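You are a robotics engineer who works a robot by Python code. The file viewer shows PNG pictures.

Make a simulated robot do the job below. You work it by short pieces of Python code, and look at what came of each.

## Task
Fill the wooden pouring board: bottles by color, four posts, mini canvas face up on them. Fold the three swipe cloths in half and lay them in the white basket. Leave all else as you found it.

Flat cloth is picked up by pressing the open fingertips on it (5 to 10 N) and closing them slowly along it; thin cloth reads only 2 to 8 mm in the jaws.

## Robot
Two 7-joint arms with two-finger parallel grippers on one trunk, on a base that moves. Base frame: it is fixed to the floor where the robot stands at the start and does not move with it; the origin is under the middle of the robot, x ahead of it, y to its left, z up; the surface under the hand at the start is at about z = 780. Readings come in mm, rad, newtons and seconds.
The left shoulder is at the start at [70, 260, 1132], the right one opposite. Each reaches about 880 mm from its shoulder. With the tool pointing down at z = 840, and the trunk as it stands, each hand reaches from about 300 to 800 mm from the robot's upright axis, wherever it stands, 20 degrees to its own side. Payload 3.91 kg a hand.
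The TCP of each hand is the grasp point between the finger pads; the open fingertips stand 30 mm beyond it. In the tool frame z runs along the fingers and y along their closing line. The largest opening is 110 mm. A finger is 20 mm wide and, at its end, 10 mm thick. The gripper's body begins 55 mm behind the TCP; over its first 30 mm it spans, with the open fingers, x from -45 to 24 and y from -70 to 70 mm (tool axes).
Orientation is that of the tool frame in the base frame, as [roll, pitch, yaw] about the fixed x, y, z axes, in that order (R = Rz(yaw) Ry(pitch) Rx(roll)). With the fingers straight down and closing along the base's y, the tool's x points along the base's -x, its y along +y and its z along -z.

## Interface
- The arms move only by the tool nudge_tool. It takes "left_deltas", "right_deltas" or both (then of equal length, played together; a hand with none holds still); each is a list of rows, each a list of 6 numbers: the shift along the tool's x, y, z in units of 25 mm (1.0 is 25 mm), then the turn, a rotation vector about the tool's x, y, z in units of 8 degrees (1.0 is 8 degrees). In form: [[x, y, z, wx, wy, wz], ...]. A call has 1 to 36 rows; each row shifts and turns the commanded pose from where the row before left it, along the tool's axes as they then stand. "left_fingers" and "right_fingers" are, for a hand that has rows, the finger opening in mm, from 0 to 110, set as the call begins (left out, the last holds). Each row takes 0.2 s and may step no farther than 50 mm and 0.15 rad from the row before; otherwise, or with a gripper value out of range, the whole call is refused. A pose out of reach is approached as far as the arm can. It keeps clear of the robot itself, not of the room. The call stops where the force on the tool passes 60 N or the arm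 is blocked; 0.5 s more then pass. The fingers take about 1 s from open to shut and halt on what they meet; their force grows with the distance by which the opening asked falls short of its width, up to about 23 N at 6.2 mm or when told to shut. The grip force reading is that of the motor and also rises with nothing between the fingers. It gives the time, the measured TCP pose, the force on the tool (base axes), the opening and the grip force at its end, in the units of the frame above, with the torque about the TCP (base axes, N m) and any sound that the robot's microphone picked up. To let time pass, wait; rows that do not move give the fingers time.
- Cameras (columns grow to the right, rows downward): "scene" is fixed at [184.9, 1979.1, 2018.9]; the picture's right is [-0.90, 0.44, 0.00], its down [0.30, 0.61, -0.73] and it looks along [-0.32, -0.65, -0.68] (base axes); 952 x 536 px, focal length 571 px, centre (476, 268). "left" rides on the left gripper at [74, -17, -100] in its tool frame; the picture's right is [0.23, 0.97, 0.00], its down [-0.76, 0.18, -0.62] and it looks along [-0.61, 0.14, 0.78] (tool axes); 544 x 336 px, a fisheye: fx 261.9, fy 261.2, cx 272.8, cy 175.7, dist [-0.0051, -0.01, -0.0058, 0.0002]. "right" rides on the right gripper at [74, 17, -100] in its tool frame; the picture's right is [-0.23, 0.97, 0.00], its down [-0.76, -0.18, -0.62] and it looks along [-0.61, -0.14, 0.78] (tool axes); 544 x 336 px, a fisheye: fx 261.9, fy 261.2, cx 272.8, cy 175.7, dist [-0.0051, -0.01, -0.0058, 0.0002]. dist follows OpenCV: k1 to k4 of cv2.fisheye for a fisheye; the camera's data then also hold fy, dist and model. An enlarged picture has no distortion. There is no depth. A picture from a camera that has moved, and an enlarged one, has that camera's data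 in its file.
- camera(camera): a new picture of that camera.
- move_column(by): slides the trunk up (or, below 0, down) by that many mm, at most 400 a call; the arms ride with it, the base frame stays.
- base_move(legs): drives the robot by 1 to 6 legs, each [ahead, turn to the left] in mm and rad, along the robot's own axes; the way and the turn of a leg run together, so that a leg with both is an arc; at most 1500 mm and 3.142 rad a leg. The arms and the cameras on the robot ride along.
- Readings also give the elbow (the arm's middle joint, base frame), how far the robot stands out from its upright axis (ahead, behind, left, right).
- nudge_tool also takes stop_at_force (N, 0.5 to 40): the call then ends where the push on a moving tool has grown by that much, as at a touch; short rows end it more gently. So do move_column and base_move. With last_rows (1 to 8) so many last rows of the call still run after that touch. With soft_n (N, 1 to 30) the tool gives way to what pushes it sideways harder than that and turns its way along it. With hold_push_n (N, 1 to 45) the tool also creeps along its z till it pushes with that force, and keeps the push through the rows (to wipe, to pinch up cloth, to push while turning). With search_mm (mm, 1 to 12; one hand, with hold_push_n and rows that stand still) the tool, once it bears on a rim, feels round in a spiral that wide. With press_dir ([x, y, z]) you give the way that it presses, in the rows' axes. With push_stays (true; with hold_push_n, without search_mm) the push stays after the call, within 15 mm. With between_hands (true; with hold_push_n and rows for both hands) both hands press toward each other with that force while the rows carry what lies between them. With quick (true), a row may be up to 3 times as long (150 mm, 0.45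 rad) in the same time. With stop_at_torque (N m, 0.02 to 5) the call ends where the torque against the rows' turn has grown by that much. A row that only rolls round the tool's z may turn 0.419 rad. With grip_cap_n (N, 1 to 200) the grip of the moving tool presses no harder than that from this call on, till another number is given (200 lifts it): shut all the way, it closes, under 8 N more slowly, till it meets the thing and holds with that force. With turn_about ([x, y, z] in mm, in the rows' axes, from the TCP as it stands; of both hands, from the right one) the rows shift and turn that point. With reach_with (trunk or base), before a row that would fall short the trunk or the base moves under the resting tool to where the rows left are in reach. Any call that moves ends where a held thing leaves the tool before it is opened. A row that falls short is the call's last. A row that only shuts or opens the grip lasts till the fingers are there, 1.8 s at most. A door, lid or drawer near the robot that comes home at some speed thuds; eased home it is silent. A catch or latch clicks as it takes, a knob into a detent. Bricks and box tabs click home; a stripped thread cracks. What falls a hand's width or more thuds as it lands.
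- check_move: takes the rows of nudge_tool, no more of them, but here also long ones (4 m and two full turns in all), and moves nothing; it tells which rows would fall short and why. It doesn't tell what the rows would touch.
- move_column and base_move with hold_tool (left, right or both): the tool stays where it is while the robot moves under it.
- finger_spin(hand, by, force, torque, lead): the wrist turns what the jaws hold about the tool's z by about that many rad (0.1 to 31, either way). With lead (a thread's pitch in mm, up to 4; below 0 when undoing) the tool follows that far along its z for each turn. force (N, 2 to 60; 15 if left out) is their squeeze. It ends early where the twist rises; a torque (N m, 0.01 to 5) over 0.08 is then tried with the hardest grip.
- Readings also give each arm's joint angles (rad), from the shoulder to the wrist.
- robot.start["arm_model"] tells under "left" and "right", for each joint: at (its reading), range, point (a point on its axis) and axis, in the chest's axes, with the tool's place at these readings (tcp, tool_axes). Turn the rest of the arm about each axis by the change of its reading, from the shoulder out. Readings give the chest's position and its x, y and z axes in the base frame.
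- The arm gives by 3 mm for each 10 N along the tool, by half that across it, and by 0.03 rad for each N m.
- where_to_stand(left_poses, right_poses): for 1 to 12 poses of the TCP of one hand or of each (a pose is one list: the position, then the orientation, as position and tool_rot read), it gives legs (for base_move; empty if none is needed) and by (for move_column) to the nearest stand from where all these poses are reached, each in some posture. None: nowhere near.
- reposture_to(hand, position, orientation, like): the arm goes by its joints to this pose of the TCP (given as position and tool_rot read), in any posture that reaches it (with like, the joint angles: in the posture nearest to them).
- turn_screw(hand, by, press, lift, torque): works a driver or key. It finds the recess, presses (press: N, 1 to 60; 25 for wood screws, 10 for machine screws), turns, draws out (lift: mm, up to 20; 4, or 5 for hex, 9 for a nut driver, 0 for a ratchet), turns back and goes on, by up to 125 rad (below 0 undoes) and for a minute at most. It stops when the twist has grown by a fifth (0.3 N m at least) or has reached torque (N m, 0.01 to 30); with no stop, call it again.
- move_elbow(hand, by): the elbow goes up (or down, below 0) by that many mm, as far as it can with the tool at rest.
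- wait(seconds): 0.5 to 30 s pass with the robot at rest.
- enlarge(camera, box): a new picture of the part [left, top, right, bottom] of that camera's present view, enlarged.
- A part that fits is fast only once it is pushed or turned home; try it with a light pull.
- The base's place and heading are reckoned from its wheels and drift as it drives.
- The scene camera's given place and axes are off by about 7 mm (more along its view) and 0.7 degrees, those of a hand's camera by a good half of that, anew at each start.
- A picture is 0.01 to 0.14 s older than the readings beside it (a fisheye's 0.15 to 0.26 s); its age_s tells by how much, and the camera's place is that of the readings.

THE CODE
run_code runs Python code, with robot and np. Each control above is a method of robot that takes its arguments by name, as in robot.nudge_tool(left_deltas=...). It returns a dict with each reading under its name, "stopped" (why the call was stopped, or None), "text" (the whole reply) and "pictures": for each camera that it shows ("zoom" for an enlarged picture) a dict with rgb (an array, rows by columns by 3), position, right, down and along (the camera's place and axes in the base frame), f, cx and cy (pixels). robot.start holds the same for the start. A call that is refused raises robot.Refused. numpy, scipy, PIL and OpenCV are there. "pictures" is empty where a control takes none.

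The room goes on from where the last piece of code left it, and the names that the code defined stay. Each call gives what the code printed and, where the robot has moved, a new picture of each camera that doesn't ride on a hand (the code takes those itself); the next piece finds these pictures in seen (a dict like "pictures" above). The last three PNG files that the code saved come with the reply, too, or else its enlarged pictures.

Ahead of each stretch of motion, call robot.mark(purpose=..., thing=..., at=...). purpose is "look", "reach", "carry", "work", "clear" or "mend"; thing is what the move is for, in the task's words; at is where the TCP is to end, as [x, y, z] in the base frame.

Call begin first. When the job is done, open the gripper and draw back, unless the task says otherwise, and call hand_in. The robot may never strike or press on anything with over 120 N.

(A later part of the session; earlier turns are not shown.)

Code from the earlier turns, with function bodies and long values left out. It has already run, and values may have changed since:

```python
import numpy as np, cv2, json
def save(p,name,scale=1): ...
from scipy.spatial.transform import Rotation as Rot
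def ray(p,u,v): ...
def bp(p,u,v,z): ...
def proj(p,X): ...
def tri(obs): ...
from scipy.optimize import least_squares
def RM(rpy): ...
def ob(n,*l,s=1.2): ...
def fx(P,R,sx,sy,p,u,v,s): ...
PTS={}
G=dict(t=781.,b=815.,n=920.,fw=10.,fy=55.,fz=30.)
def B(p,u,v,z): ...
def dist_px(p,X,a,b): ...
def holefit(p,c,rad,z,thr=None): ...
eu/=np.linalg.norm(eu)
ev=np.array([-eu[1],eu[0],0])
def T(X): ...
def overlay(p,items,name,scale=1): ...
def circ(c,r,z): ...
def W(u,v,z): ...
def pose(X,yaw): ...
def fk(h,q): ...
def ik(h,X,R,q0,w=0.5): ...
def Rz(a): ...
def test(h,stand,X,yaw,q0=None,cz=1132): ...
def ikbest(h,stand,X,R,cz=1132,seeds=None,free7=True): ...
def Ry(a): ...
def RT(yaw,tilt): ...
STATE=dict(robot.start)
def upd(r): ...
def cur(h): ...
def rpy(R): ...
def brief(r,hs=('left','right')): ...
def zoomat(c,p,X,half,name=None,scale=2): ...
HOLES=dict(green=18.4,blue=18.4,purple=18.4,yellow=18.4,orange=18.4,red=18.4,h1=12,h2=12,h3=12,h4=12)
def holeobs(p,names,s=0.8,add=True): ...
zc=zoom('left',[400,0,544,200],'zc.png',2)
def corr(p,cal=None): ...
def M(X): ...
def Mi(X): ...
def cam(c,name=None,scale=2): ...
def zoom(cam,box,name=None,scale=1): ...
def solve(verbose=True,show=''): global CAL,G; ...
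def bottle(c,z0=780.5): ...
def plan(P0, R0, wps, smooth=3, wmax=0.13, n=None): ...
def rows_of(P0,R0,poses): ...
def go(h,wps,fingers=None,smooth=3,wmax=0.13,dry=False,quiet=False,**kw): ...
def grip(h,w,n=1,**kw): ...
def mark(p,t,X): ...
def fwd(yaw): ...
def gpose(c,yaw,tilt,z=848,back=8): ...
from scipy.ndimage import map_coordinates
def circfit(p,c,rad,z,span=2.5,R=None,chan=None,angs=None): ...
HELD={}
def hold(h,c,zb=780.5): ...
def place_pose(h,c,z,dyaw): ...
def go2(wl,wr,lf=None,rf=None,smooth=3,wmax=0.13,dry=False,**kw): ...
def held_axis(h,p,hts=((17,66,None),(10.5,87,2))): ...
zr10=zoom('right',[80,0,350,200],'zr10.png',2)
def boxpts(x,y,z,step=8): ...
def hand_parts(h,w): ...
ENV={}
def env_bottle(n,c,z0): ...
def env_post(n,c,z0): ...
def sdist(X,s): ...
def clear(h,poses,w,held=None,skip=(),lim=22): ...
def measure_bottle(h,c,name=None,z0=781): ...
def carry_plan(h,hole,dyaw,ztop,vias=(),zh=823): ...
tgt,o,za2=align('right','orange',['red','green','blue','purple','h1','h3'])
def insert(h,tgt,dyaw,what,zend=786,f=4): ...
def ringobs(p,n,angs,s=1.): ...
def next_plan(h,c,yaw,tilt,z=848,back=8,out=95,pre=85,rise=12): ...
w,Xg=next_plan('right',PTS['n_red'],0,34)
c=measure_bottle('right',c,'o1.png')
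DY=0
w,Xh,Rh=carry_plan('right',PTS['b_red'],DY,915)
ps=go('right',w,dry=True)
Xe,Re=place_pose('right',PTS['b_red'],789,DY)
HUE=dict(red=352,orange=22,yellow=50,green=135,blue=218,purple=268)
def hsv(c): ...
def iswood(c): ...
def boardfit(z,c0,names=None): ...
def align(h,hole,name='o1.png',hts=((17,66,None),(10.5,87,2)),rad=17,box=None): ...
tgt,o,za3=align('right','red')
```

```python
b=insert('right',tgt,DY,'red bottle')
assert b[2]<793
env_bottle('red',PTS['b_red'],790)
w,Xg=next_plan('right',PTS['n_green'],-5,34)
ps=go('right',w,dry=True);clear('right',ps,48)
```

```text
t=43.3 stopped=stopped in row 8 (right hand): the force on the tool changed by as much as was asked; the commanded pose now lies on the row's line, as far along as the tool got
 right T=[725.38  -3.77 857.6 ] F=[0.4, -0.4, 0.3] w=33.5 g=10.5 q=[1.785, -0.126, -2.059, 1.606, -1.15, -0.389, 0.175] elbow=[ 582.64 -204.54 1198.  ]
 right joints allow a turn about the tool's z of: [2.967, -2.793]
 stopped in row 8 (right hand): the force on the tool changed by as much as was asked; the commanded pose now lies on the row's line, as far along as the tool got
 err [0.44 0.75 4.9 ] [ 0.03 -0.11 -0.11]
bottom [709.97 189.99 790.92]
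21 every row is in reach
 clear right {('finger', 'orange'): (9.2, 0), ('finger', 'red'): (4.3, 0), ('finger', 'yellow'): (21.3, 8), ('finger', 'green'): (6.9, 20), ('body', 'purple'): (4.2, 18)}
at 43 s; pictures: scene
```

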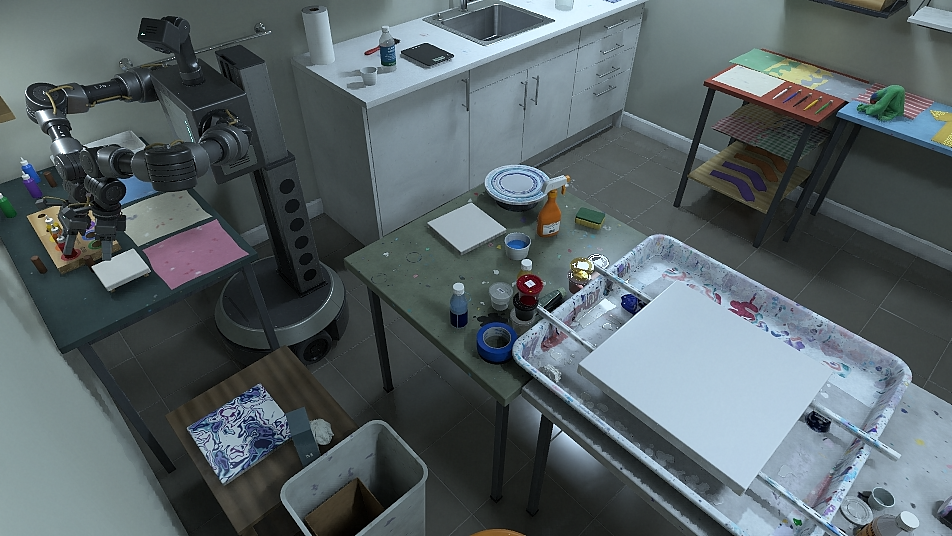

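```python
def fetch(n,yaw,tilt,prev,dyaw,ztop=915,pull=0,vias=(),lim=4):
    w,Xg=next_plan('right',PTS['n_'+n],yaw,tilt)
    ps=go('right',w,dry=True);clear('right',ps,48)
    mark('clear',prev+' bottle',w[0][0]);grip('right',48)
    w,Xg=next_plan('right',PTS['n_'+n],yaw,tilt)
    mark('reach',n+' bottle',Xg);go('right',w)
    c=measure_bottle('right',PTS['n_'+n])
    assert np.linalg.norm(c-PTS['n_'+n][:2])<lim
    grip('right',0,grip_cap_n=12)
    c=measure_bottle('right',c,'o1.png');hold('right',c,781);ENV.pop(n)
w,Xg=next_plan('right',PTS['n_purple'],-10,30)
ps=go('right',w,dry=True);clear('right',ps,48)
```

```text
22 every row is in reach
 clear right {('finger', 'orange'): (9.3, 0), ('finger', 'red'): (4.3, 0), ('finger', 'purple'): (6.8, 20)}
at 43 s; pictures: scene
```

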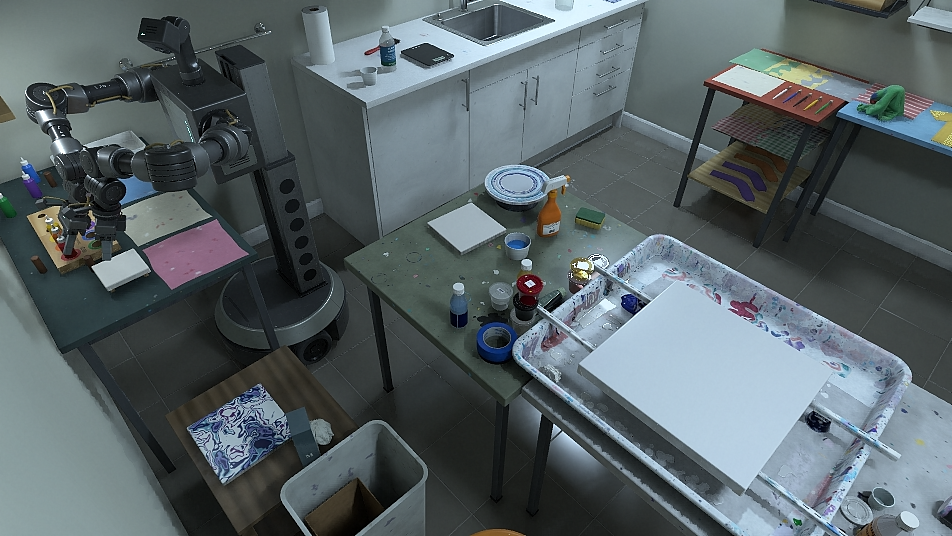

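```python
print(STATE['stands out'],STATE['right_elbow'],STATE['left_elbow'],STATE['chest position'])
def vline(p,u,v):
    o,d=ray(corr(p),u,v);n=np.array([-d[1],d[0]]);n/=np.linalg.norm(n);return n,n@o[:2]
Ls=[vline(zr10,319,493),vline(zr10,312,468),vline(zc,512,3),vline(zc,470,45)]
xy=np.linalg.lstsq(np.array([l[0] for l in Ls]),np.array([l[1] for l in Ls]),rcond=None)[0];print('room corner',T(np.r_[xy,0]))
def chest(): return np.array(STATE['chest position']),np.array(STATE['chest axes']).T
def ik3(h,X,R,q3=-2.1,ch=None,q0=None):
    c,A=ch or chest();Xc=A.T@(X-c);Rc=A.T@R;q0=np.array(q0 if q0 is not None else [1.8,.4,q3,1.7,-1,-.2,0.])
    def f(q):
        p,Rq,_=fk(h,q);return np.r_[p-Xc,300*Rot.from_matrix(Rq@Rc.T).as_rotvec(),20*(q[2]-q3)]
    s=least_squares(f,q0);P=fk(h,s.x)[2]@A.T+c
    return s.x,round(np.linalg.norm(s.fun[:6]),1),T(P[3]),T(P[4])
for n in ('purple','blue'):
  for yaw,tilt in ((-10,30),(-40,30),(-20,15),(-40,15),(-20,5)):
    for dz in (0,130):
        X,R=gpose(PTS['n_'+n],yaw,tilt);print(n,yaw,tilt,dz,*ik3('right',X+[0,0,dz],R))
```

```text
[600.0, 280.0, 600.0, 320.0] [616.0, -43.0, 1198.0] [301.0, 610.0, 1261.0] [146.0, 19.6, 1133.0]
room corner [ 894.67 -669.54    0.  ]
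purple -10 30 0 [ 1.79  1.06 -2.1   1.78 -0.87 -0.36 -0.76] 0.0 [ 422.18 -597.53 1163.44] [ 611.03 -483.19 1085.27]
purple -10 30 130 [ 2.12  1.05 -2.1   1.82 -1.14 -0.17 -0.67] 0.0 [ 404.78 -594.97 1230.05] [ 602.74 -470.89 1213.79]
purple -40 30 0 [ 1.78  0.87 -2.1   1.73 -1.17 -0.45 -0.04] 0.0 [ 478.16 -551.86 1173.54] [ 650.14 -416.75 1089.78]
purple -40 30 130 [ 2.08  0.86 -2.1   1.77 -1.37 -0.23 -0.02] 0.0 [ 456.62 -549.64 1249.91] [ 638.3  -405.61 1216.75]
purple -20 15 0 [ 1.81  0.91 -2.1   1.57 -1.09 -0.07 -0.57] 0.0 [ 465.3  -562.92 1178.6 ] [ 665.32 -464.07 1107.42]
purple -20 15 130 [ 2.09  0.89 -2.1   1.58 -1.31  0.1  -0.57] 0.0 [ 448.16 -557.42 1248.8 ] [ 657.54 -453.5  1234.32]
purple -40 15 0 [ 1.81  0.85 -2.1   1.54 -1.17 -0.09 -0.19] 0.0 [ 483.05 -545.86 1180.77] [ 679.78 -441.77 1107.88]
purple -40 15 130 [ 2.08  0.83 -2.1   1.55 -1.38  0.08 -0.21] 0.0 [ 465.1  -540.29 1253.31] [ 671.62 -431.48 1234.52]
purple -20 5 0 [ 1.8   0.83 -2.1   1.39 -1.19  0.15 -0.66] 0.0 [ 487.74 -541.3  1179.43] [ 699.19 -465.75 1112.87]
purple -20 5 130 [ 2.05  0.8  -2.1   1.37 -1.41  0.29 -0.71] 0.0 [ 473.66 -533.34 1250.07] [ 694.52 -456.09 1239.79]
blue -10 30 0 [ 1.8   1.24 -2.1   1.62 -0.81 -0.21 -1.06] 0.0 [ 363.47 -629.51 1151.58] [ 582.16 -582.69 1082.08]
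blue -10 30 130 [ 2.15  1.23 -2.1   1.64 -1.14 -0.09 -1.01] 0.0 [ 351.61 -627.81 1202.88] [ 579.39 -574.04 1211.22]
blue -40 30 0 [ 1.79  1.09 -2.1   1.62 -1.05 -0.4  -0.39] 0.0 [ 412.83 -603.57 1161.64] [ 621.86 -527.54 1088.35]
blue -40 30 130 [ 2.11  1.08 -2.1   1.65 -1.32 -0.25 -0.36] 0.0 [ 398.01 -600.89 1223.31] [ 616.56 -517.   1216.53]
blue -20 15 0 [ 1.81  1.07 -2.1   1.4  -1.08 -0.   -0.87] 0.0 [ 420.35 -598.32 1167.33] [ 644.11 -565.73 1106.36]
blue -20 15 130 [ 2.1   1.04 -2.1   1.38 -1.35  0.11 -0.9 ] 0.0 [ 410.16 -592.12 1228.64] [ 641.76 -557.83 1234.58]
blue -40 15 0 [ 1.81  1.01 -2.1   1.39 -1.14 -0.05 -0.49] 0.0 [ 436.92 -586.79 1169.69] [ 658.91 -546.09 1107.17]
blue -40 15 130 [ 2.09  0.99 -2.1   1.37 -1.4   0.06 -0.53] 0.0 [ 425.7  -580.38 1233.31] [ 656.02 -538.   1235.13]
blue -20 5 0 [ 1.78  0.95 -2.1   1.17 -1.21  0.2  -0.98] 0.0 [ 456.31 -572.05 1168.1 ] [ 683.67 -566.54 1112.16]
blue -20 5 130 [ 2.04  0.91 -2.1   1.12 -1.48  0.28 -1.06] 0.0 [ 450.14 -561.85 1233.04] [ 684.21 -560.69 1240.66]
at 43 s; pictures: none, as the robot has not moved
```

```python
ENV['sidewall']=[('b',-900,1000,-900,-676,0,2500)]
def fetch(n,yaw,tilt,prev,z=848,back=8,lim=4,op=48,**kw):
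    mark('clear',prev+' bottle',cur('right')[0]-95*cur('right')[1][:,2]);grip('right',op)
    w,Xg=next_plan('right',PTS['n_'+n],yaw,tilt,z,back,**kw)
    mark('reach',n+' bottle',Xg);go('right',w);print(STATE['stands out'])
    c=measure_bottle('right',PTS['n_'+n])
    assert np.linalg.norm(c-PTS['n_'+n][:2])<lim
    grip('right',0,grip_cap_n=12)
    c=measure_bottle('right',c,'o1.png');hold('right',c,781);ENV.pop(n)
w,Xg=next_plan('right',PTS['n_purple'],-30,15,846,4,pre=90)
ps=go('right',w,dry=True);clear('right',ps,48)
print([ik3('right',*p)[2][1].round() for p in ps[10:]])
```

```text
23 every row is in reach
 clear right {('finger', 'orange'): (9.2, 0), ('finger', 'red'): (4.3, 0), ('finger', 'purple'): (7.0, 22), ('finger', 'C'): (21.1, 21), ('body', 'purple'): (15.4, 22)}
[np.float64(-425.0), np.float64(-459.0), np.float64(-490.0), np.float64(-515.0), np.float64(-535.0), np.float64(-550.0), np.float64(-557.0), np.float64(-559.0), np.float64(-558.0), np.float64(-557.0), np.float64(-556.0), np.float64(-554.0), np.float64(-554.0)]
at 43 s; pictures: scene
```

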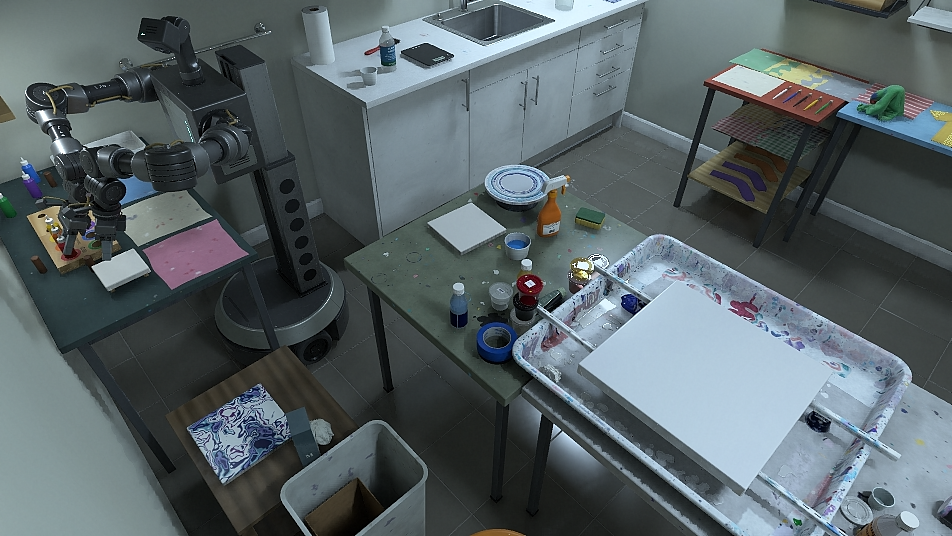

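```python
fetch('purple',-30,15,'red',846,4,pre=90)
for dy in (15,30,45):
    Xe,Re=place_pose('right',PTS['b_purple'],789,dy);print(dy,end='');clear('right',[(Xe,Re)],48)
DY=30
w,Xh,Rh=carry_plan('right',PTS['b_purple'],DY,862)
ps=go('right',w,dry=True);clear('right',ps,34,held=(17,105))
R4=cam('right','R4.png')
```

```text
t=43.9 stopped=None
 right T=[724.66  -4.5  857.3 ] F=[0.1, -0.3, 0.0] w=48.4 g=0.0 q=[1.785, -0.124, -2.059, 1.609, -1.152, -0.393, 0.178] elbow=[ 582.37 -205.51 1198.  ]
 left_mean force: [0.33, -0.31, -0.76]
 right_mean force: [0.0, -0.36, 0.45]
 right joints allow a turn about the tool's z of: [2.967, -2.793]
t=49.0 stopped=None
 right T=[ 732.56 -483.79  845.1 ] F=[0.0, -0.5, 0.2] w=48.4 g=0.1 q=[1.815, 0.867, -2.126, 1.536, -1.112, -0.07, -0.393] elbow=[ 477.16 -550.98 1181.  ]
 right joints allow a turn about the tool's z of: [3.491, -2.618]
 err [ 1.48  0.13 -0.9 ] [-0.02  0.29  0.3 ]
[640.0, 280.0, 600.0, 610.0]
body [-0.99  0.  ] 16.82 0.21 cap [-0.95 -0.09] 10.44 0.15 tool [ 2.56  1.19 -2.32]
t=50.1 stopped=None
 right T=[ 732.8  -484.07  844.9 ] F=[-0.1, -0.6, 0.2] w=33.7 g=11.0 q=[1.813, 0.867, -2.126, 1.534, -1.11, -0.068, -0.394] elbow=[ 478.13 -551.24 1181.  ]
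 left_mean force: [0.13, -0.44, -0.42]
 right_mean force: [0.09, -0.29, 0.03]
 right joints allow a turn about the tool's z of: [3.491, -2.618]
body [0.14 0.49] 16.95 0.21 cap [0.06 0.46] 10.55 0.18 tool [ 2.22  0.61 -2.62]
15 clear right {('finger', 'board'): (10.3, 0)}
30 clear right {('finger', 'board'): (10.3, 0)}
45 clear right {('finger', 'board'): (10.3, 0)}
15 every row is in reach
 clear right {('held', 'table'): (9.9, 0), ('held', 'board'): (12.0, 14)}
at 50 s; pictures: scene, o1.png, R4.png
```

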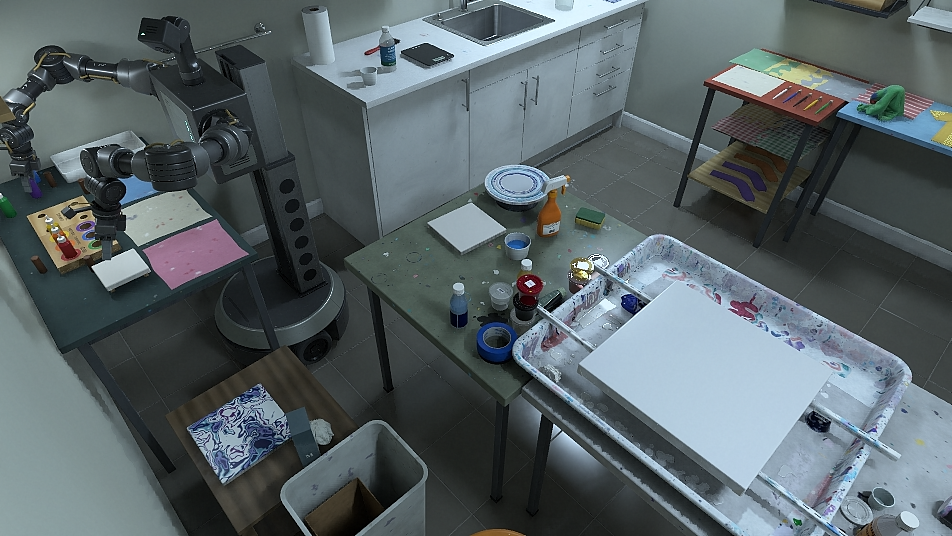

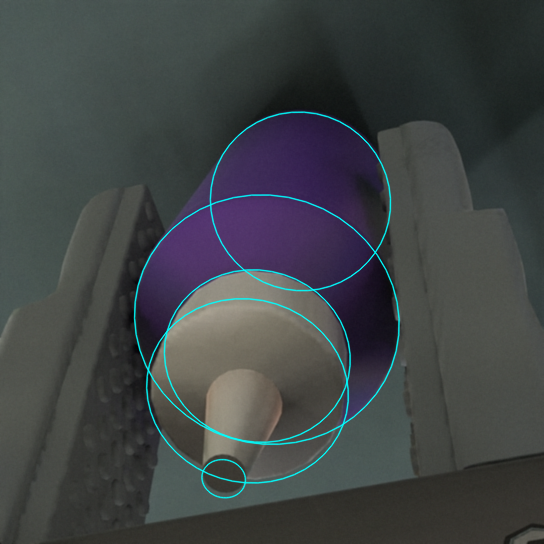

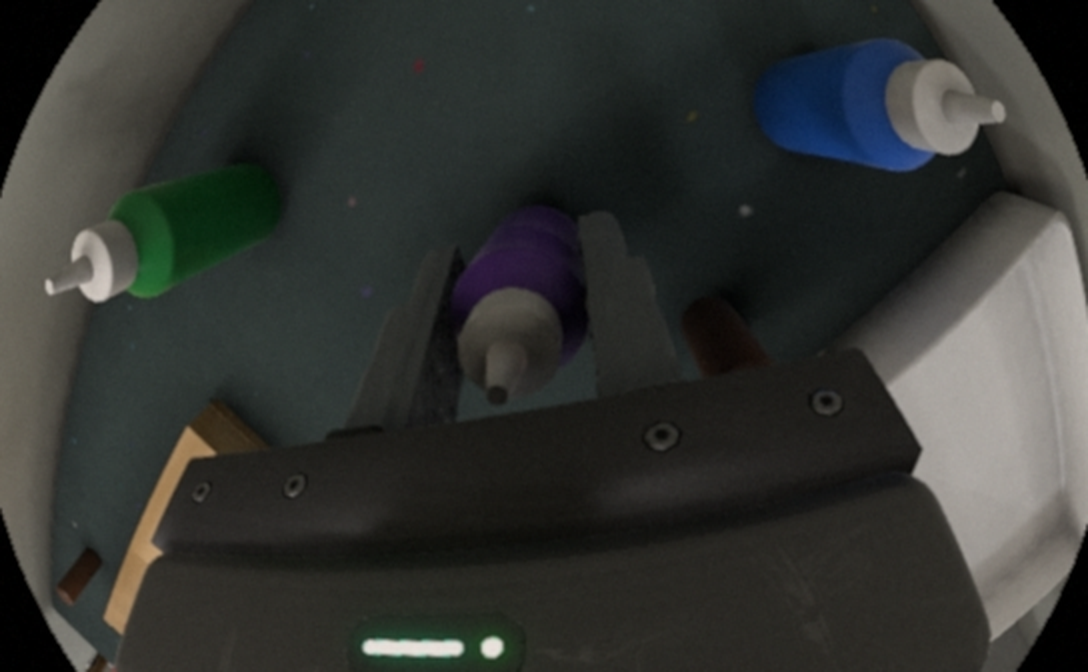

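```python
print('blue',B(R4,498.5,55.5,G['n'])-PTS['n_blue'],'green',B(R4,25,143,G['n'])-PTS['n_green'])
mark('carry','purple bottle',Xh);go('right',w)
tgt,o,za4=align('right','purple')
```

```text
blue [-0.35 -1.19  0.  ] green [-3.13 -0.65 -0.01]
t=53.6 stopped=None
 right T=[ 655.87 -130.8   888.1 ] F=[-0.2, -0.2, -1.0] w=33.7 g=10.5 q=[1.885, 0.251, -1.981, 1.972, -1.183, -0.101, 0.117] elbow=[ 575.73 -346.79 1237.  ]
 right joints allow a turn about the tool's z of: [2.793, -3.142]
 err [0.57 0.83 1.2 ] [ 0.07 -0.04 -0.19]
  boardfit [ 0.73  0.14 -0.05 -0.26] inliers {'green': 58, 'blue': 39, 'purple': 30, 'yellow': 24, 'orange': 33, 'red': 4, 'h1': 40, 'h3': 10} of 311
  circle 66 [-0.39  0.06] 16.98 0.44
  circle 87 [0.3  0.27] 10.02 0.29
bottom-hole [-0.35  0.89 13.5 ] up [-0. -0.  1.]
at 54 s; pictures: scene, o1.png
```

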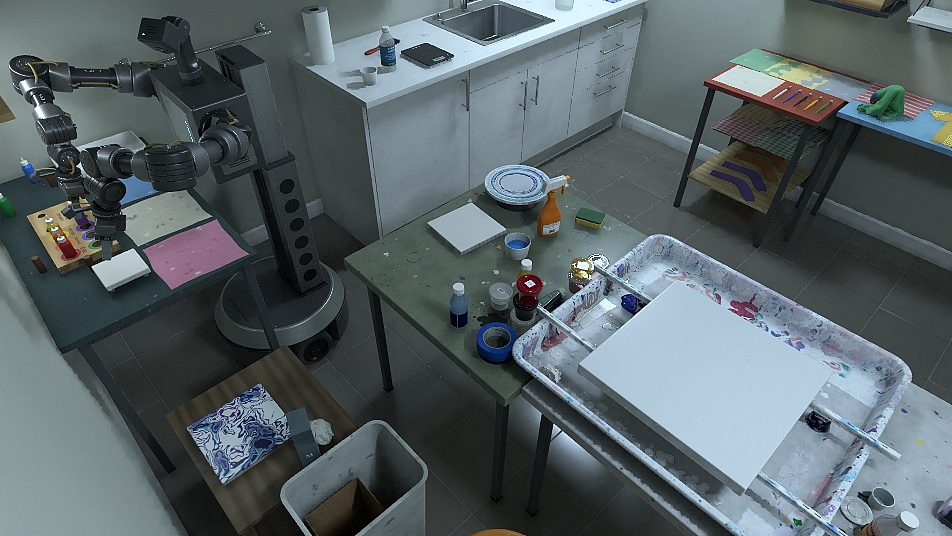

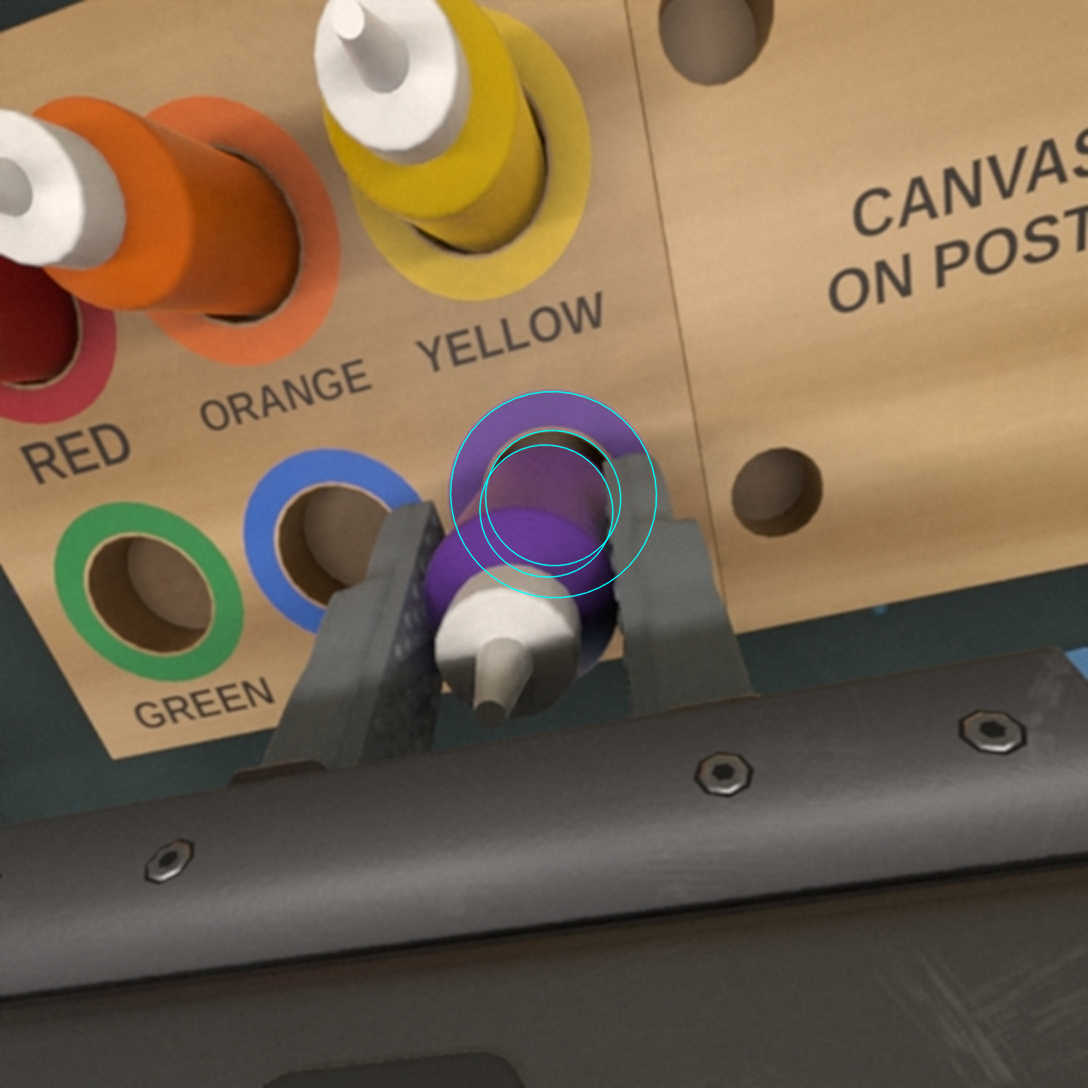

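```python
b=insert('right',tgt,DY,'purple bottle')
assert b[2]<793
env_bottle('purple',PTS['b_purple'],790)
PTS['n_green']=PTS['n_green']+[-2,-.5,0]
for yaw,tilt in ((-35,6),(-50,10)):
    w,Xg=next_plan('right',PTS['n_blue'],yaw,tilt,846,2,pre=90)
    ps=go('right',w,dry=True);clear('right',ps,48)
    print([float(ik3('right',*p)[2][1].round()) for p in ps[8:]])
```

```text
t=55.9 stopped=stopped in row 8 (right hand): the force on the tool changed by as much as was asked; the commanded pose now lies on the row's line, as far along as the tool got
 right T=[ 656.16 -132.02  854.8 ] F=[-0.1, 0.1, 0.0] w=33.7 g=10.6 q=[1.813, 0.246, -2.009, 1.948, -1.162, -0.173, 0.098] elbow=[ 582.58 -344.52 1210.  ]
 right joints allow a turn about the tool's z of: [2.967, -3.142]
 stopped in row 8 (right hand): the force on the tool changed by as much as was asked; the commanded pose now lies on the row's line, as far along as the tool got
 err [ 0.12 -0.33  4.9 ] [ 0.07 -0.04 -0.19]
bottom [669.33  46.29 790.9 ]
22 every row is in reach
 clear right {('finger', 'board'): (20.2, 0), ('finger', 'purple'): (6.8, 1), ('finger', 'blue'): (6.8, 18), ('cam', 'sidewall'): (3.1, 21), ('body', 'sidewall'): (16.9, 21), ('body', 'blue'): (14.0, 21)}
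[-489.0, -515.0, -536.0, -552.0, -564.0, -571.0, -573.0, -572.0, -571.0, -571.0, -570.0, -569.0, -568.0, -568.0]
22 every row is in reach
 clear right {('finger', 'board'): (20.1, 0), ('finger', 'purple'): (6.8, 1), ('finger', 'blue'): (6.7, 21), ('cam', 'sidewall'): (0.2, 21), ('body', 'blue'): (14.2, 21)}
[-482.0, -508.0, -530.0, -547.0, -560.0, -569.0, -573.0, -574.0, -574.0, -574.0, -573.0, -572.0, -571.0, -570.0]
at 56 s; pictures: scene
```

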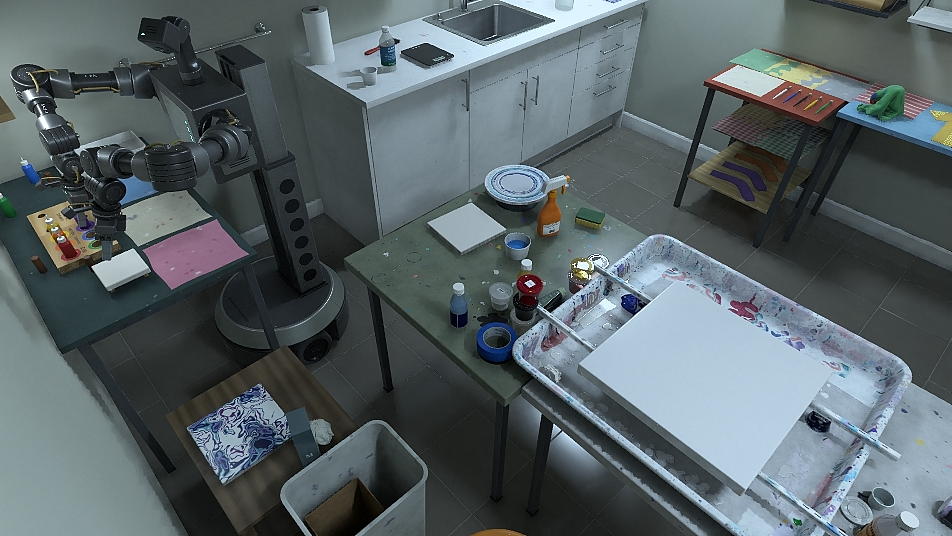

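```python
for yaw,tilt in ((-10,4),(-15,5),(-5,2)):
    w,Xg=next_plan('right',PTS['n_blue'],yaw,tilt,847,1,pre=85)
    ps=go('right',w,dry=True);clear('right',ps,48,lim=35,skip=('purple','board','blue','yellow'))
    print([float(ik3('right',*p)[2][1].round()) for p in ps[10:]],ik3('right',*ps[-1]))
print('wall from picture',[T(B(R4,u/2,v/2,781)) for u,v in ((910,3),(990,140))])
```

```text
22 every row is in reach
 clear right {('body', 'sidewall'): (12.2, 21), ('cam', 'sidewall'): (30.2, 21), ('wrist', 'sidewall'): (34.8, 21)}
[-539.0, -554.0, -565.0, -571.0, -572.0, -570.0, -567.0, -567.0, -566.0, -565.0, -565.0, -564.0] (array([ 1.76,  0.92, -2.1 ,  1.09, -1.22,  0.25, -1.19]), np.float64(0.0), array([ 466.08, -564.09, 1165.46]), array([ 693.79, -570.13, 1110.96]))
22 every row is in reach
 clear right {('body', 'sidewall'): (11.9, 21), ('cam', 'sidewall'): (23.7, 21)}
[-539.0, -555.0, -566.0, -573.0, -575.0, -573.0, -571.0, -571.0, -570.0, -569.0, -568.0, -567.0] (array([ 1.77,  0.93, -2.1 ,  1.12, -1.2 ,  0.22, -1.09]), np.float64(0.0), array([ 462.17, -567.41, 1166.22]), array([ 689.74, -569.18, 1110.84]))
22 every row is in reach
 clear right {('body', 'sidewall'): (13.1, 19), ('wrist', 'sidewall'): (33.9, 20)}
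[-537.0, -551.0, -561.0, -565.0, -565.0, -561.0, -557.0, -557.0, -557.0, -557.0, -556.0, -556.0] (array([ 1.75,  0.89, -2.1 ,  1.03, -1.25,  0.29, -1.32]), np.float64(0.0), array([ 475.22, -555.98, 1163.67]), array([ 703.02, -569.68, 1110.95]))
wall from picture [array([ 718.65, -668.84,  781.  ]), array([ 649.82, -671.78,  781.  ])]
at 56 s; pictures: scene
```

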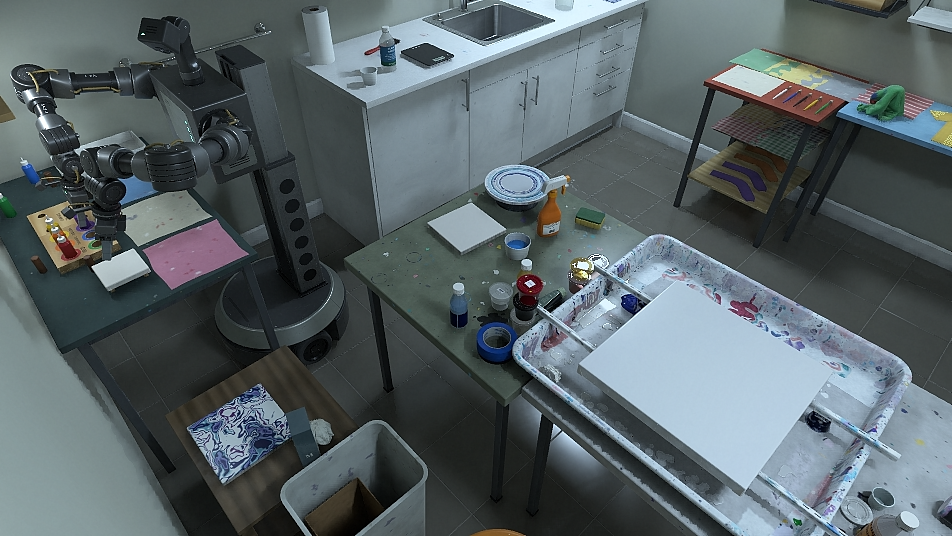

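```python
PTS['n_blue']=PTS['n_blue']+[-.3,-1,0]
fetch('blue',-8,3,'purple',847,1,pre=85)
for dy in (8,25,40,55):
    Xe,Re=place_pose('right',PTS['b_blue'],789,dy);print(dy,end='');clear('right',[(Xe,Re)],48)
```

```text
t=56.6 stopped=None
 right T=[ 656.28 -131.95  854.6 ] F=[-0.4, -0.4, -0.2] w=47.5 g=0.0 q=[1.813, 0.246, -2.009, 1.948, -1.162, -0.173, 0.098] elbow=[ 582.58 -344.52 1210.  ]
 left_mean force: [0.56, -0.32, -0.32]
 right_mean force: [-0.39, -0.33, 0.17]
 right joints allow a turn about the tool's z of: [2.967, -3.142]
t=61.4 stopped=None
 right T=[ 717.56 -592.81  846.6 ] F=[-0.3, -0.2, 0.0] w=47.5 g=0.0 q=[1.808, 0.88, -2.241, 1.08, -1.154, 0.339, -1.203] elbow=[ 473.64 -556.24 1176.  ]
 right joints allow a turn about the tool's z of: [4.363, -1.92]
 err [ 2.36  0.03 -0.4 ] [0.01 0.08 0.33]
[660.0, 280.0, 600.0, 630.0]
body [ 1.89 -0.02] 16.68 0.15 cap [ 2.25 -0.04] 10.34 0.13 tool [ 0.96  0.69 -1.35]
t=62.6 stopped=None
 right T=[ 717.25 -592.83  847.4 ] F=[-0.1, -0.4, 0.1] w=33.7 g=10.1 q=[1.81, 0.881, -2.241, 1.082, -1.155, 0.339, -1.203] elbow=[ 473.64 -556.24 1177.  ]
 left_mean force: [0.42, -0.42, -0.73]
 right_mean force: [-0.17, -0.32, 0.17]
 right joints allow a turn about the tool's z of: [4.363, -1.92]
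body [-3.4  -0.41] 17.15 0.19 cap [-3.42 -0.34] 10.71 0.29 tool [-2.2   0.52 -0.71]
8 clear right {('finger', 'board'): (13.9, 0), ('finger', 'purple'): (6.5, 0), ('body', 'purple'): (14.2, 0)}
25 clear right {('finger', 'board'): (13.9, 0), ('finger', 'purple'): (6.0, 0), ('body', 'purple'): (13.3, 0)}
40 clear right {('finger', 'board'): (13.9, 0), ('finger', 'purple'): (11.0, 0), ('body', 'purple'): (12.6, 0)}
55 clear right {('finger', 'board'): (13.9, 0), ('finger', 'purple'): (19.8, 0), ('body', 'purple'): (12.0, 0)}
at 63 s; pictures: scene, o1.png
```

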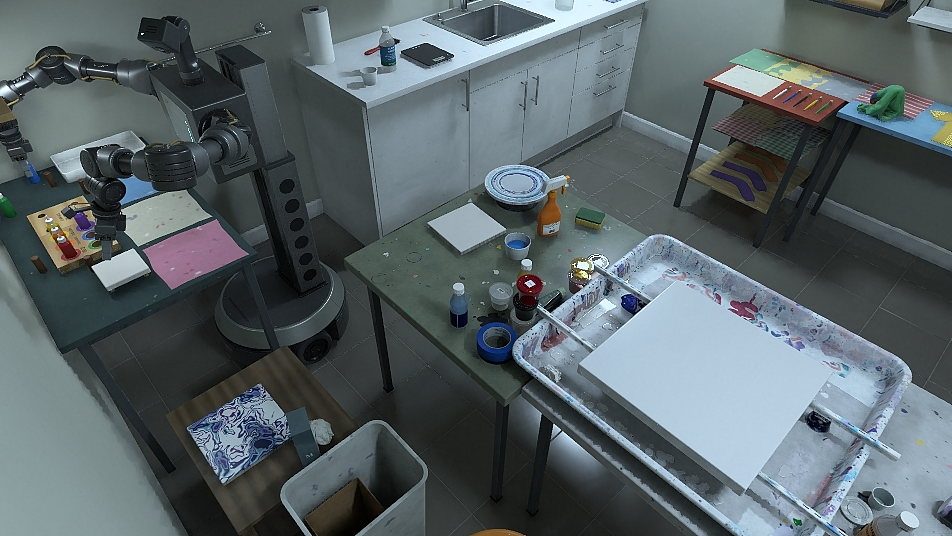

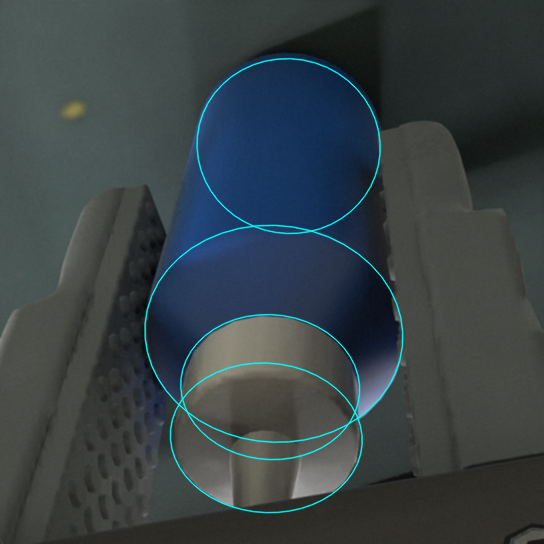

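```python
DY=50
w,Xh,Rh=carry_plan('right',PTS['b_blue'],DY,915)
P,R=cur('right')
w=[(P+[0,0,80]+12*ev,R,28),(Xh+[0,0,92]-150*ev,Rz(np.radians(35))@R,42)]+w[1:]
ps=go('right',w,dry=True);clear('right',ps,34,held=(17,105))
```

```text
21 every row is in reach
 clear right {('body', 'sidewall'): (12.9, 0), ('held', 'table'): (9.2, 0), ('held', 'purple'): (16.3, 14), ('held', 'board'): (12.0, 20)}
at 63 s; pictures: scene
```

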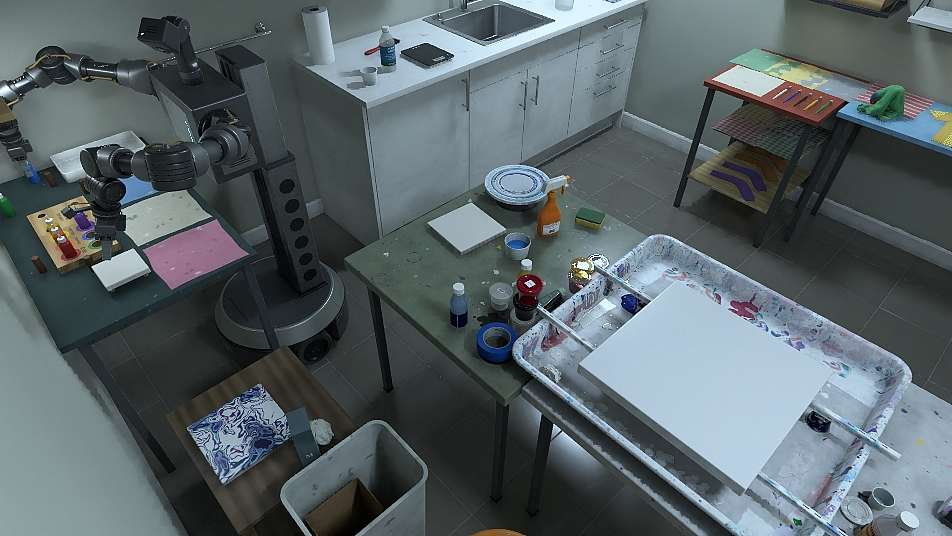

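```python
mark('carry','blue bottle',Xh);go('right',w)
tgt,o,za5=align('right','blue')
zb5=zoom('right',[225,70,320,165]);P,R=cur('right');b=Mi(P+R@HELD['right']['off'])
overlay(zb5,[circ(np.r_[tgt,0],18.5,G['b']),circ(b,17,b[2]+1)],'o2.png',2)
```

```text
t=67.4 stopped=None
 right T=[657.04 -68.38 888.5 ] F=[0.1, -0.2, -0.8] w=33.7 g=10.8 q=[1.883, 0.103, -1.991, 1.709, -1.114, 0.218, -0.709] elbow=[ 580.92 -290.14 1238.  ]
 right joints allow a turn about the tool's z of: [3.665, -2.443]
 err [ 0.51  0.06 -0.9 ] [-0.12  0.02  0.13]
  boardfit [ 0.6   0.92  0.01 -0.09] inliers {'green': 57, 'blue': 38, 'purple': 25, 'yellow': 29, 'orange': 16, 'red': 0, 'h1': 14} of 254
  circle 66 [-0.28 -0.21] 16.93 0.43
  circle 87 [-0.76  1.  ] 10.78 0.83
bottom-hole [-0.14 -0.87 11.48] up [0. 0. 1.]
at 67 s; pictures: scene, o1.png, o2.png
```

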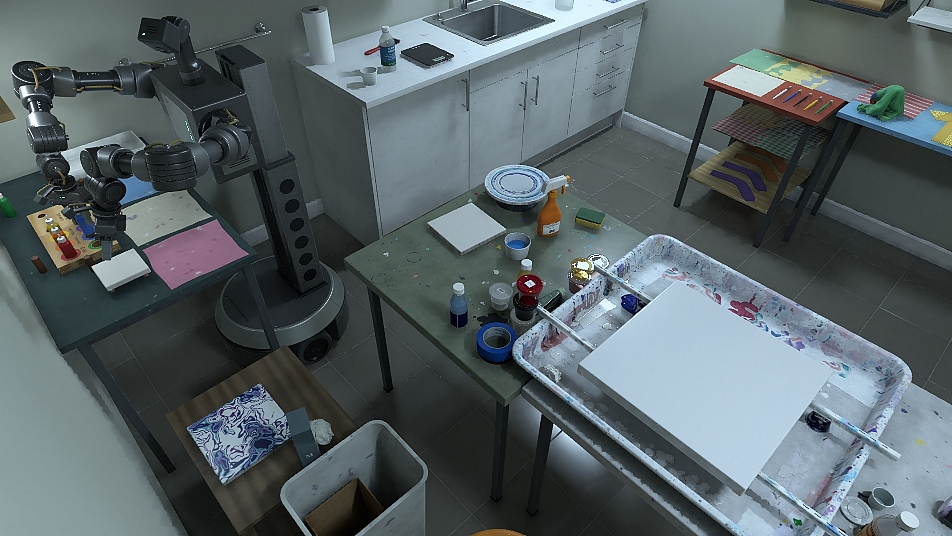

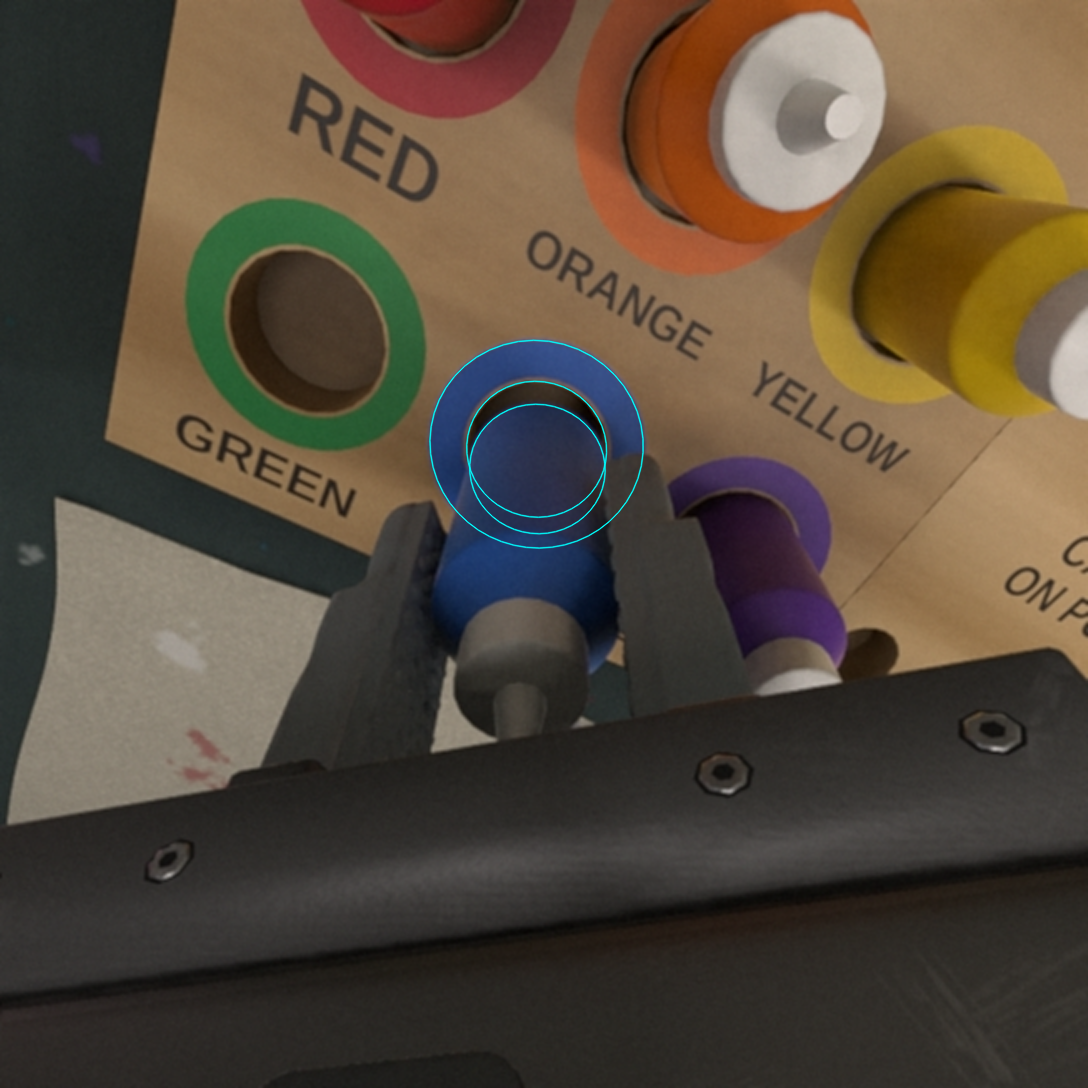

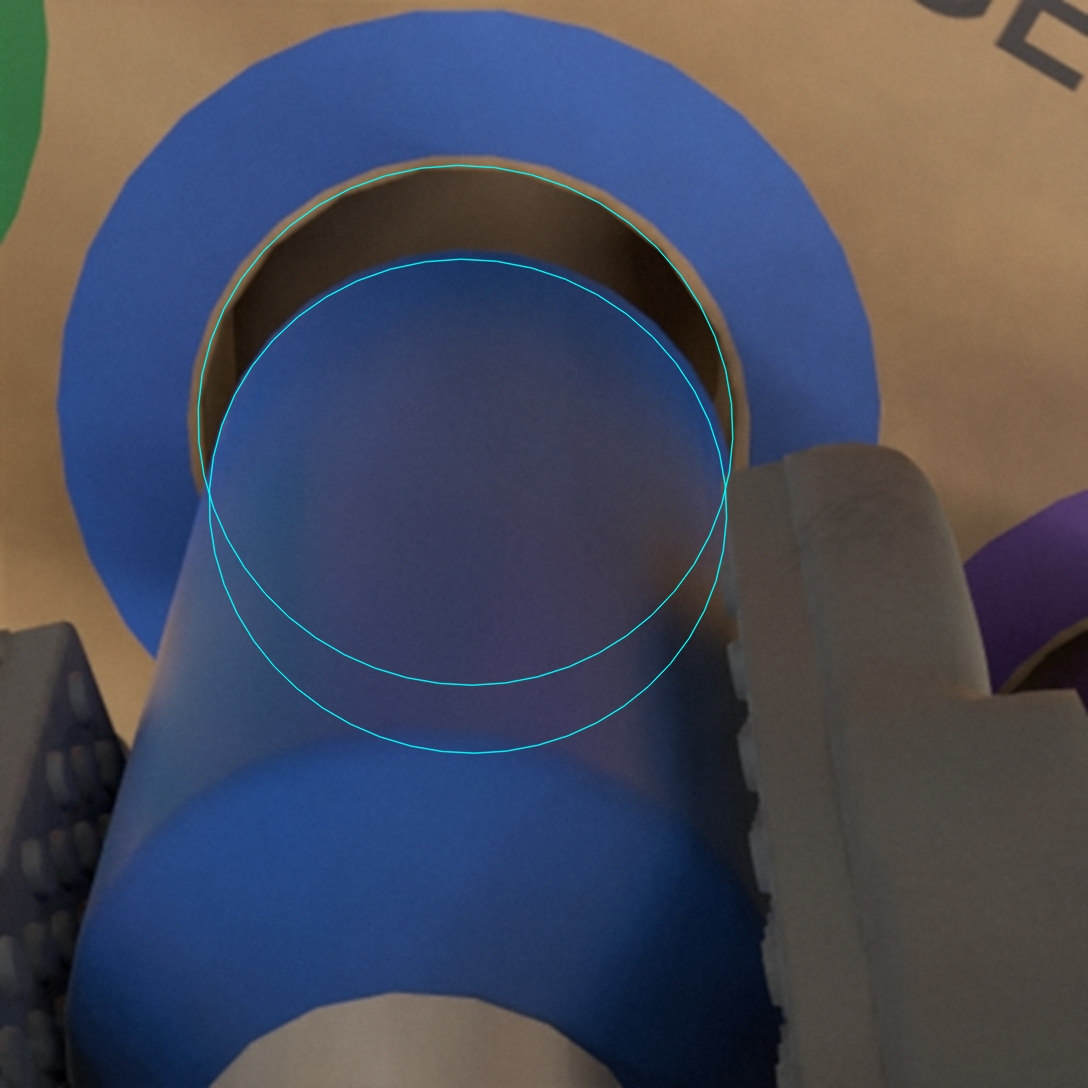

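```python
b=insert('right',tgt-0.6*fwd(42)[:2],DY,'blue bottle')
assert b[2]<793
env_bottle('blue',PTS['b_blue'],790)
w,Xg=next_plan('right',PTS['n_green'],0,33,out=100)
ps=go('right',w,dry=True);clear('right',ps,48,lim=30)
print([float(ik3('right',*p)[2][1].round()) for p in ps[8:]])
```

```text
t=69.7 stopped=stopped in row 8 (right hand): the force on the tool changed by as much as was asked; the commanded pose now lies on the row's line, as far along as the tool got
 right T=[657.25 -67.61 856.9 ] F=[-0.1, -0.4, 0.3] w=33.7 g=10.2 q=[1.822, 0.093, -2.018, 1.686, -1.091, 0.166, -0.723] elbow=[ 587.06 -286.64 1215.  ]
 right joints allow a turn about the tool's z of: [3.84, -2.443]
 stopped in row 8 (right hand): the force on the tool changed by as much as was asked; the commanded pose now lies on the row's line, as far along as the tool got
 err [0.35 0.51 4.5 ] [-0.22  0.08  0.13]
bottom [650.86 106.38 790.51]
20 every row is in reach
 clear right {('finger', 'board'): (23.6, 0), ('finger', 'purple'): (17.9, 0), ('finger', 'blue'): (6.4, 0), ('body', 'purple'): (21.9, 0), ('body', 'blue'): (23.8, 0), ('finger', 'green'): (6.9, 19), ('body', 'green'): (25.3, 19), ('cam', 'backwall'): (28.0, 19)}
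[-435.0, -467.0, -496.0, -521.0, -542.0, -554.0, -557.0, -553.0, -548.0, -541.0, -537.0, -535.0]
at 70 s; pictures: scene
```

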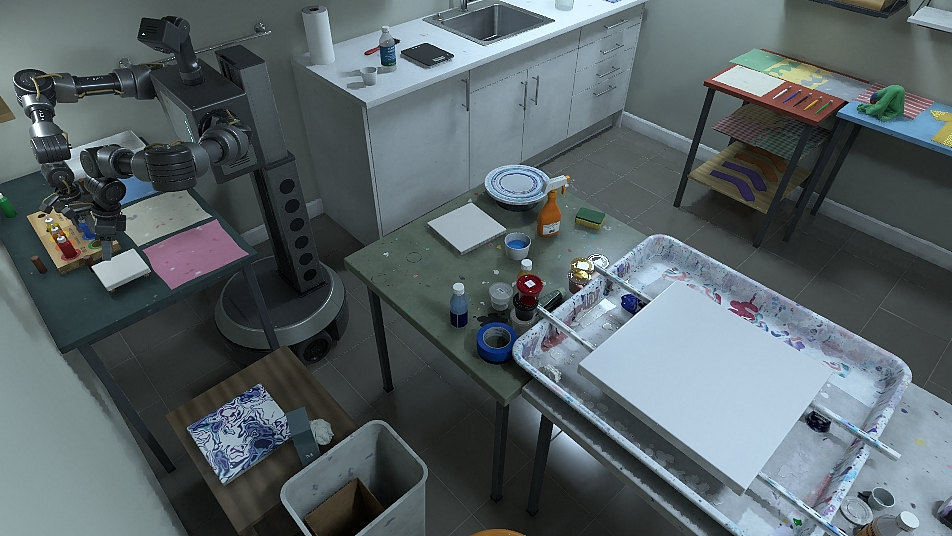

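```python
fetch('green',0,33,'blue',848,8,out=100,lim=5)
DY=0
w,Xh,Rh=carry_plan('right',PTS['b_green'],DY,915)
w[0]=(w[0][0]-35*eu,w[0][1],30)
ps=go('right',w,dry=True);clear('right',ps,34,held=(17,105))
Xe,Re=place_pose('right',PTS['b_green'],789,DY);clear('right',[(Xh,Rh),(Xe,Re)],48)
```

```text
t=70.3 stopped=None
 right T=[657.37 -67.54 856.8 ] F=[0.0, -0.3, -0.2] w=47.5 g=0.1 q=[1.82, 0.093, -2.016, 1.686, -1.093, 0.164, -0.714] elbow=[ 587.06 -286.64 1214.  ]
 left_mean force: [0.39, -0.45, -0.41]
 right_mean force: [-0.05, -0.22, 0.3]
 right joints allow a turn about the tool's z of: [3.84, -2.443]
t=74.6 stopped=None
 right T=[ 823.79 -416.65  847.7 ] F=[-0.5, -0.6, 0.0] w=47.5 g=0.1 q=[1.73, 0.812, -2.098, 1.503, -0.714, -0.23, -0.904] elbow=[ 495.96 -535.4  1162.  ]
 right joints allow a turn about the tool's z of: [4.189, -2.269]
 err [ 0.94 -0.17 -0.3 ] [ 0.35 -0.08  0.38]
[700.0, 280.0, 600.0, 600.0]
body [2.1  1.72] 16.51 0.08 cap [1.92 1.77] 10.16 0.06 tool [ 8.02 -1.31  4.89]
t=75.8 stopped=None
 right T=[ 824.02 -416.19  847.7 ] F=[-0.5, -0.4, 0.4] w=33.5 g=10.8 q=[1.73, 0.81, -2.098, 1.503, -0.714, -0.229, -0.904] elbow=[ 495.96 -535.4  1162.  ]
 left_mean force: [0.61, -0.52, -0.23]
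 right_mean force: [-0.46, -0.34, 0.12]
 right joints allow a turn about the tool's z of: [4.189, -2.269]
body [-1.78 -2.39] 16.96 0.12 cap [-1.87 -2.23] 10.52 0.06 tool [5.82 0.79 3.44]
21 every row is in reach
 clear right {('held', 'table'): (9.5, 0), ('held', 'blue'): (18.3, 14), ('finger', 'blue'): (18.9, 20), ('held', 'board'): (12.0, 20)}
 clear right {('finger', 'blue'): (6.7, 1), ('finger', 'board'): (13.9, 1)}
at 76 s; pictures: scene, o1.png
```

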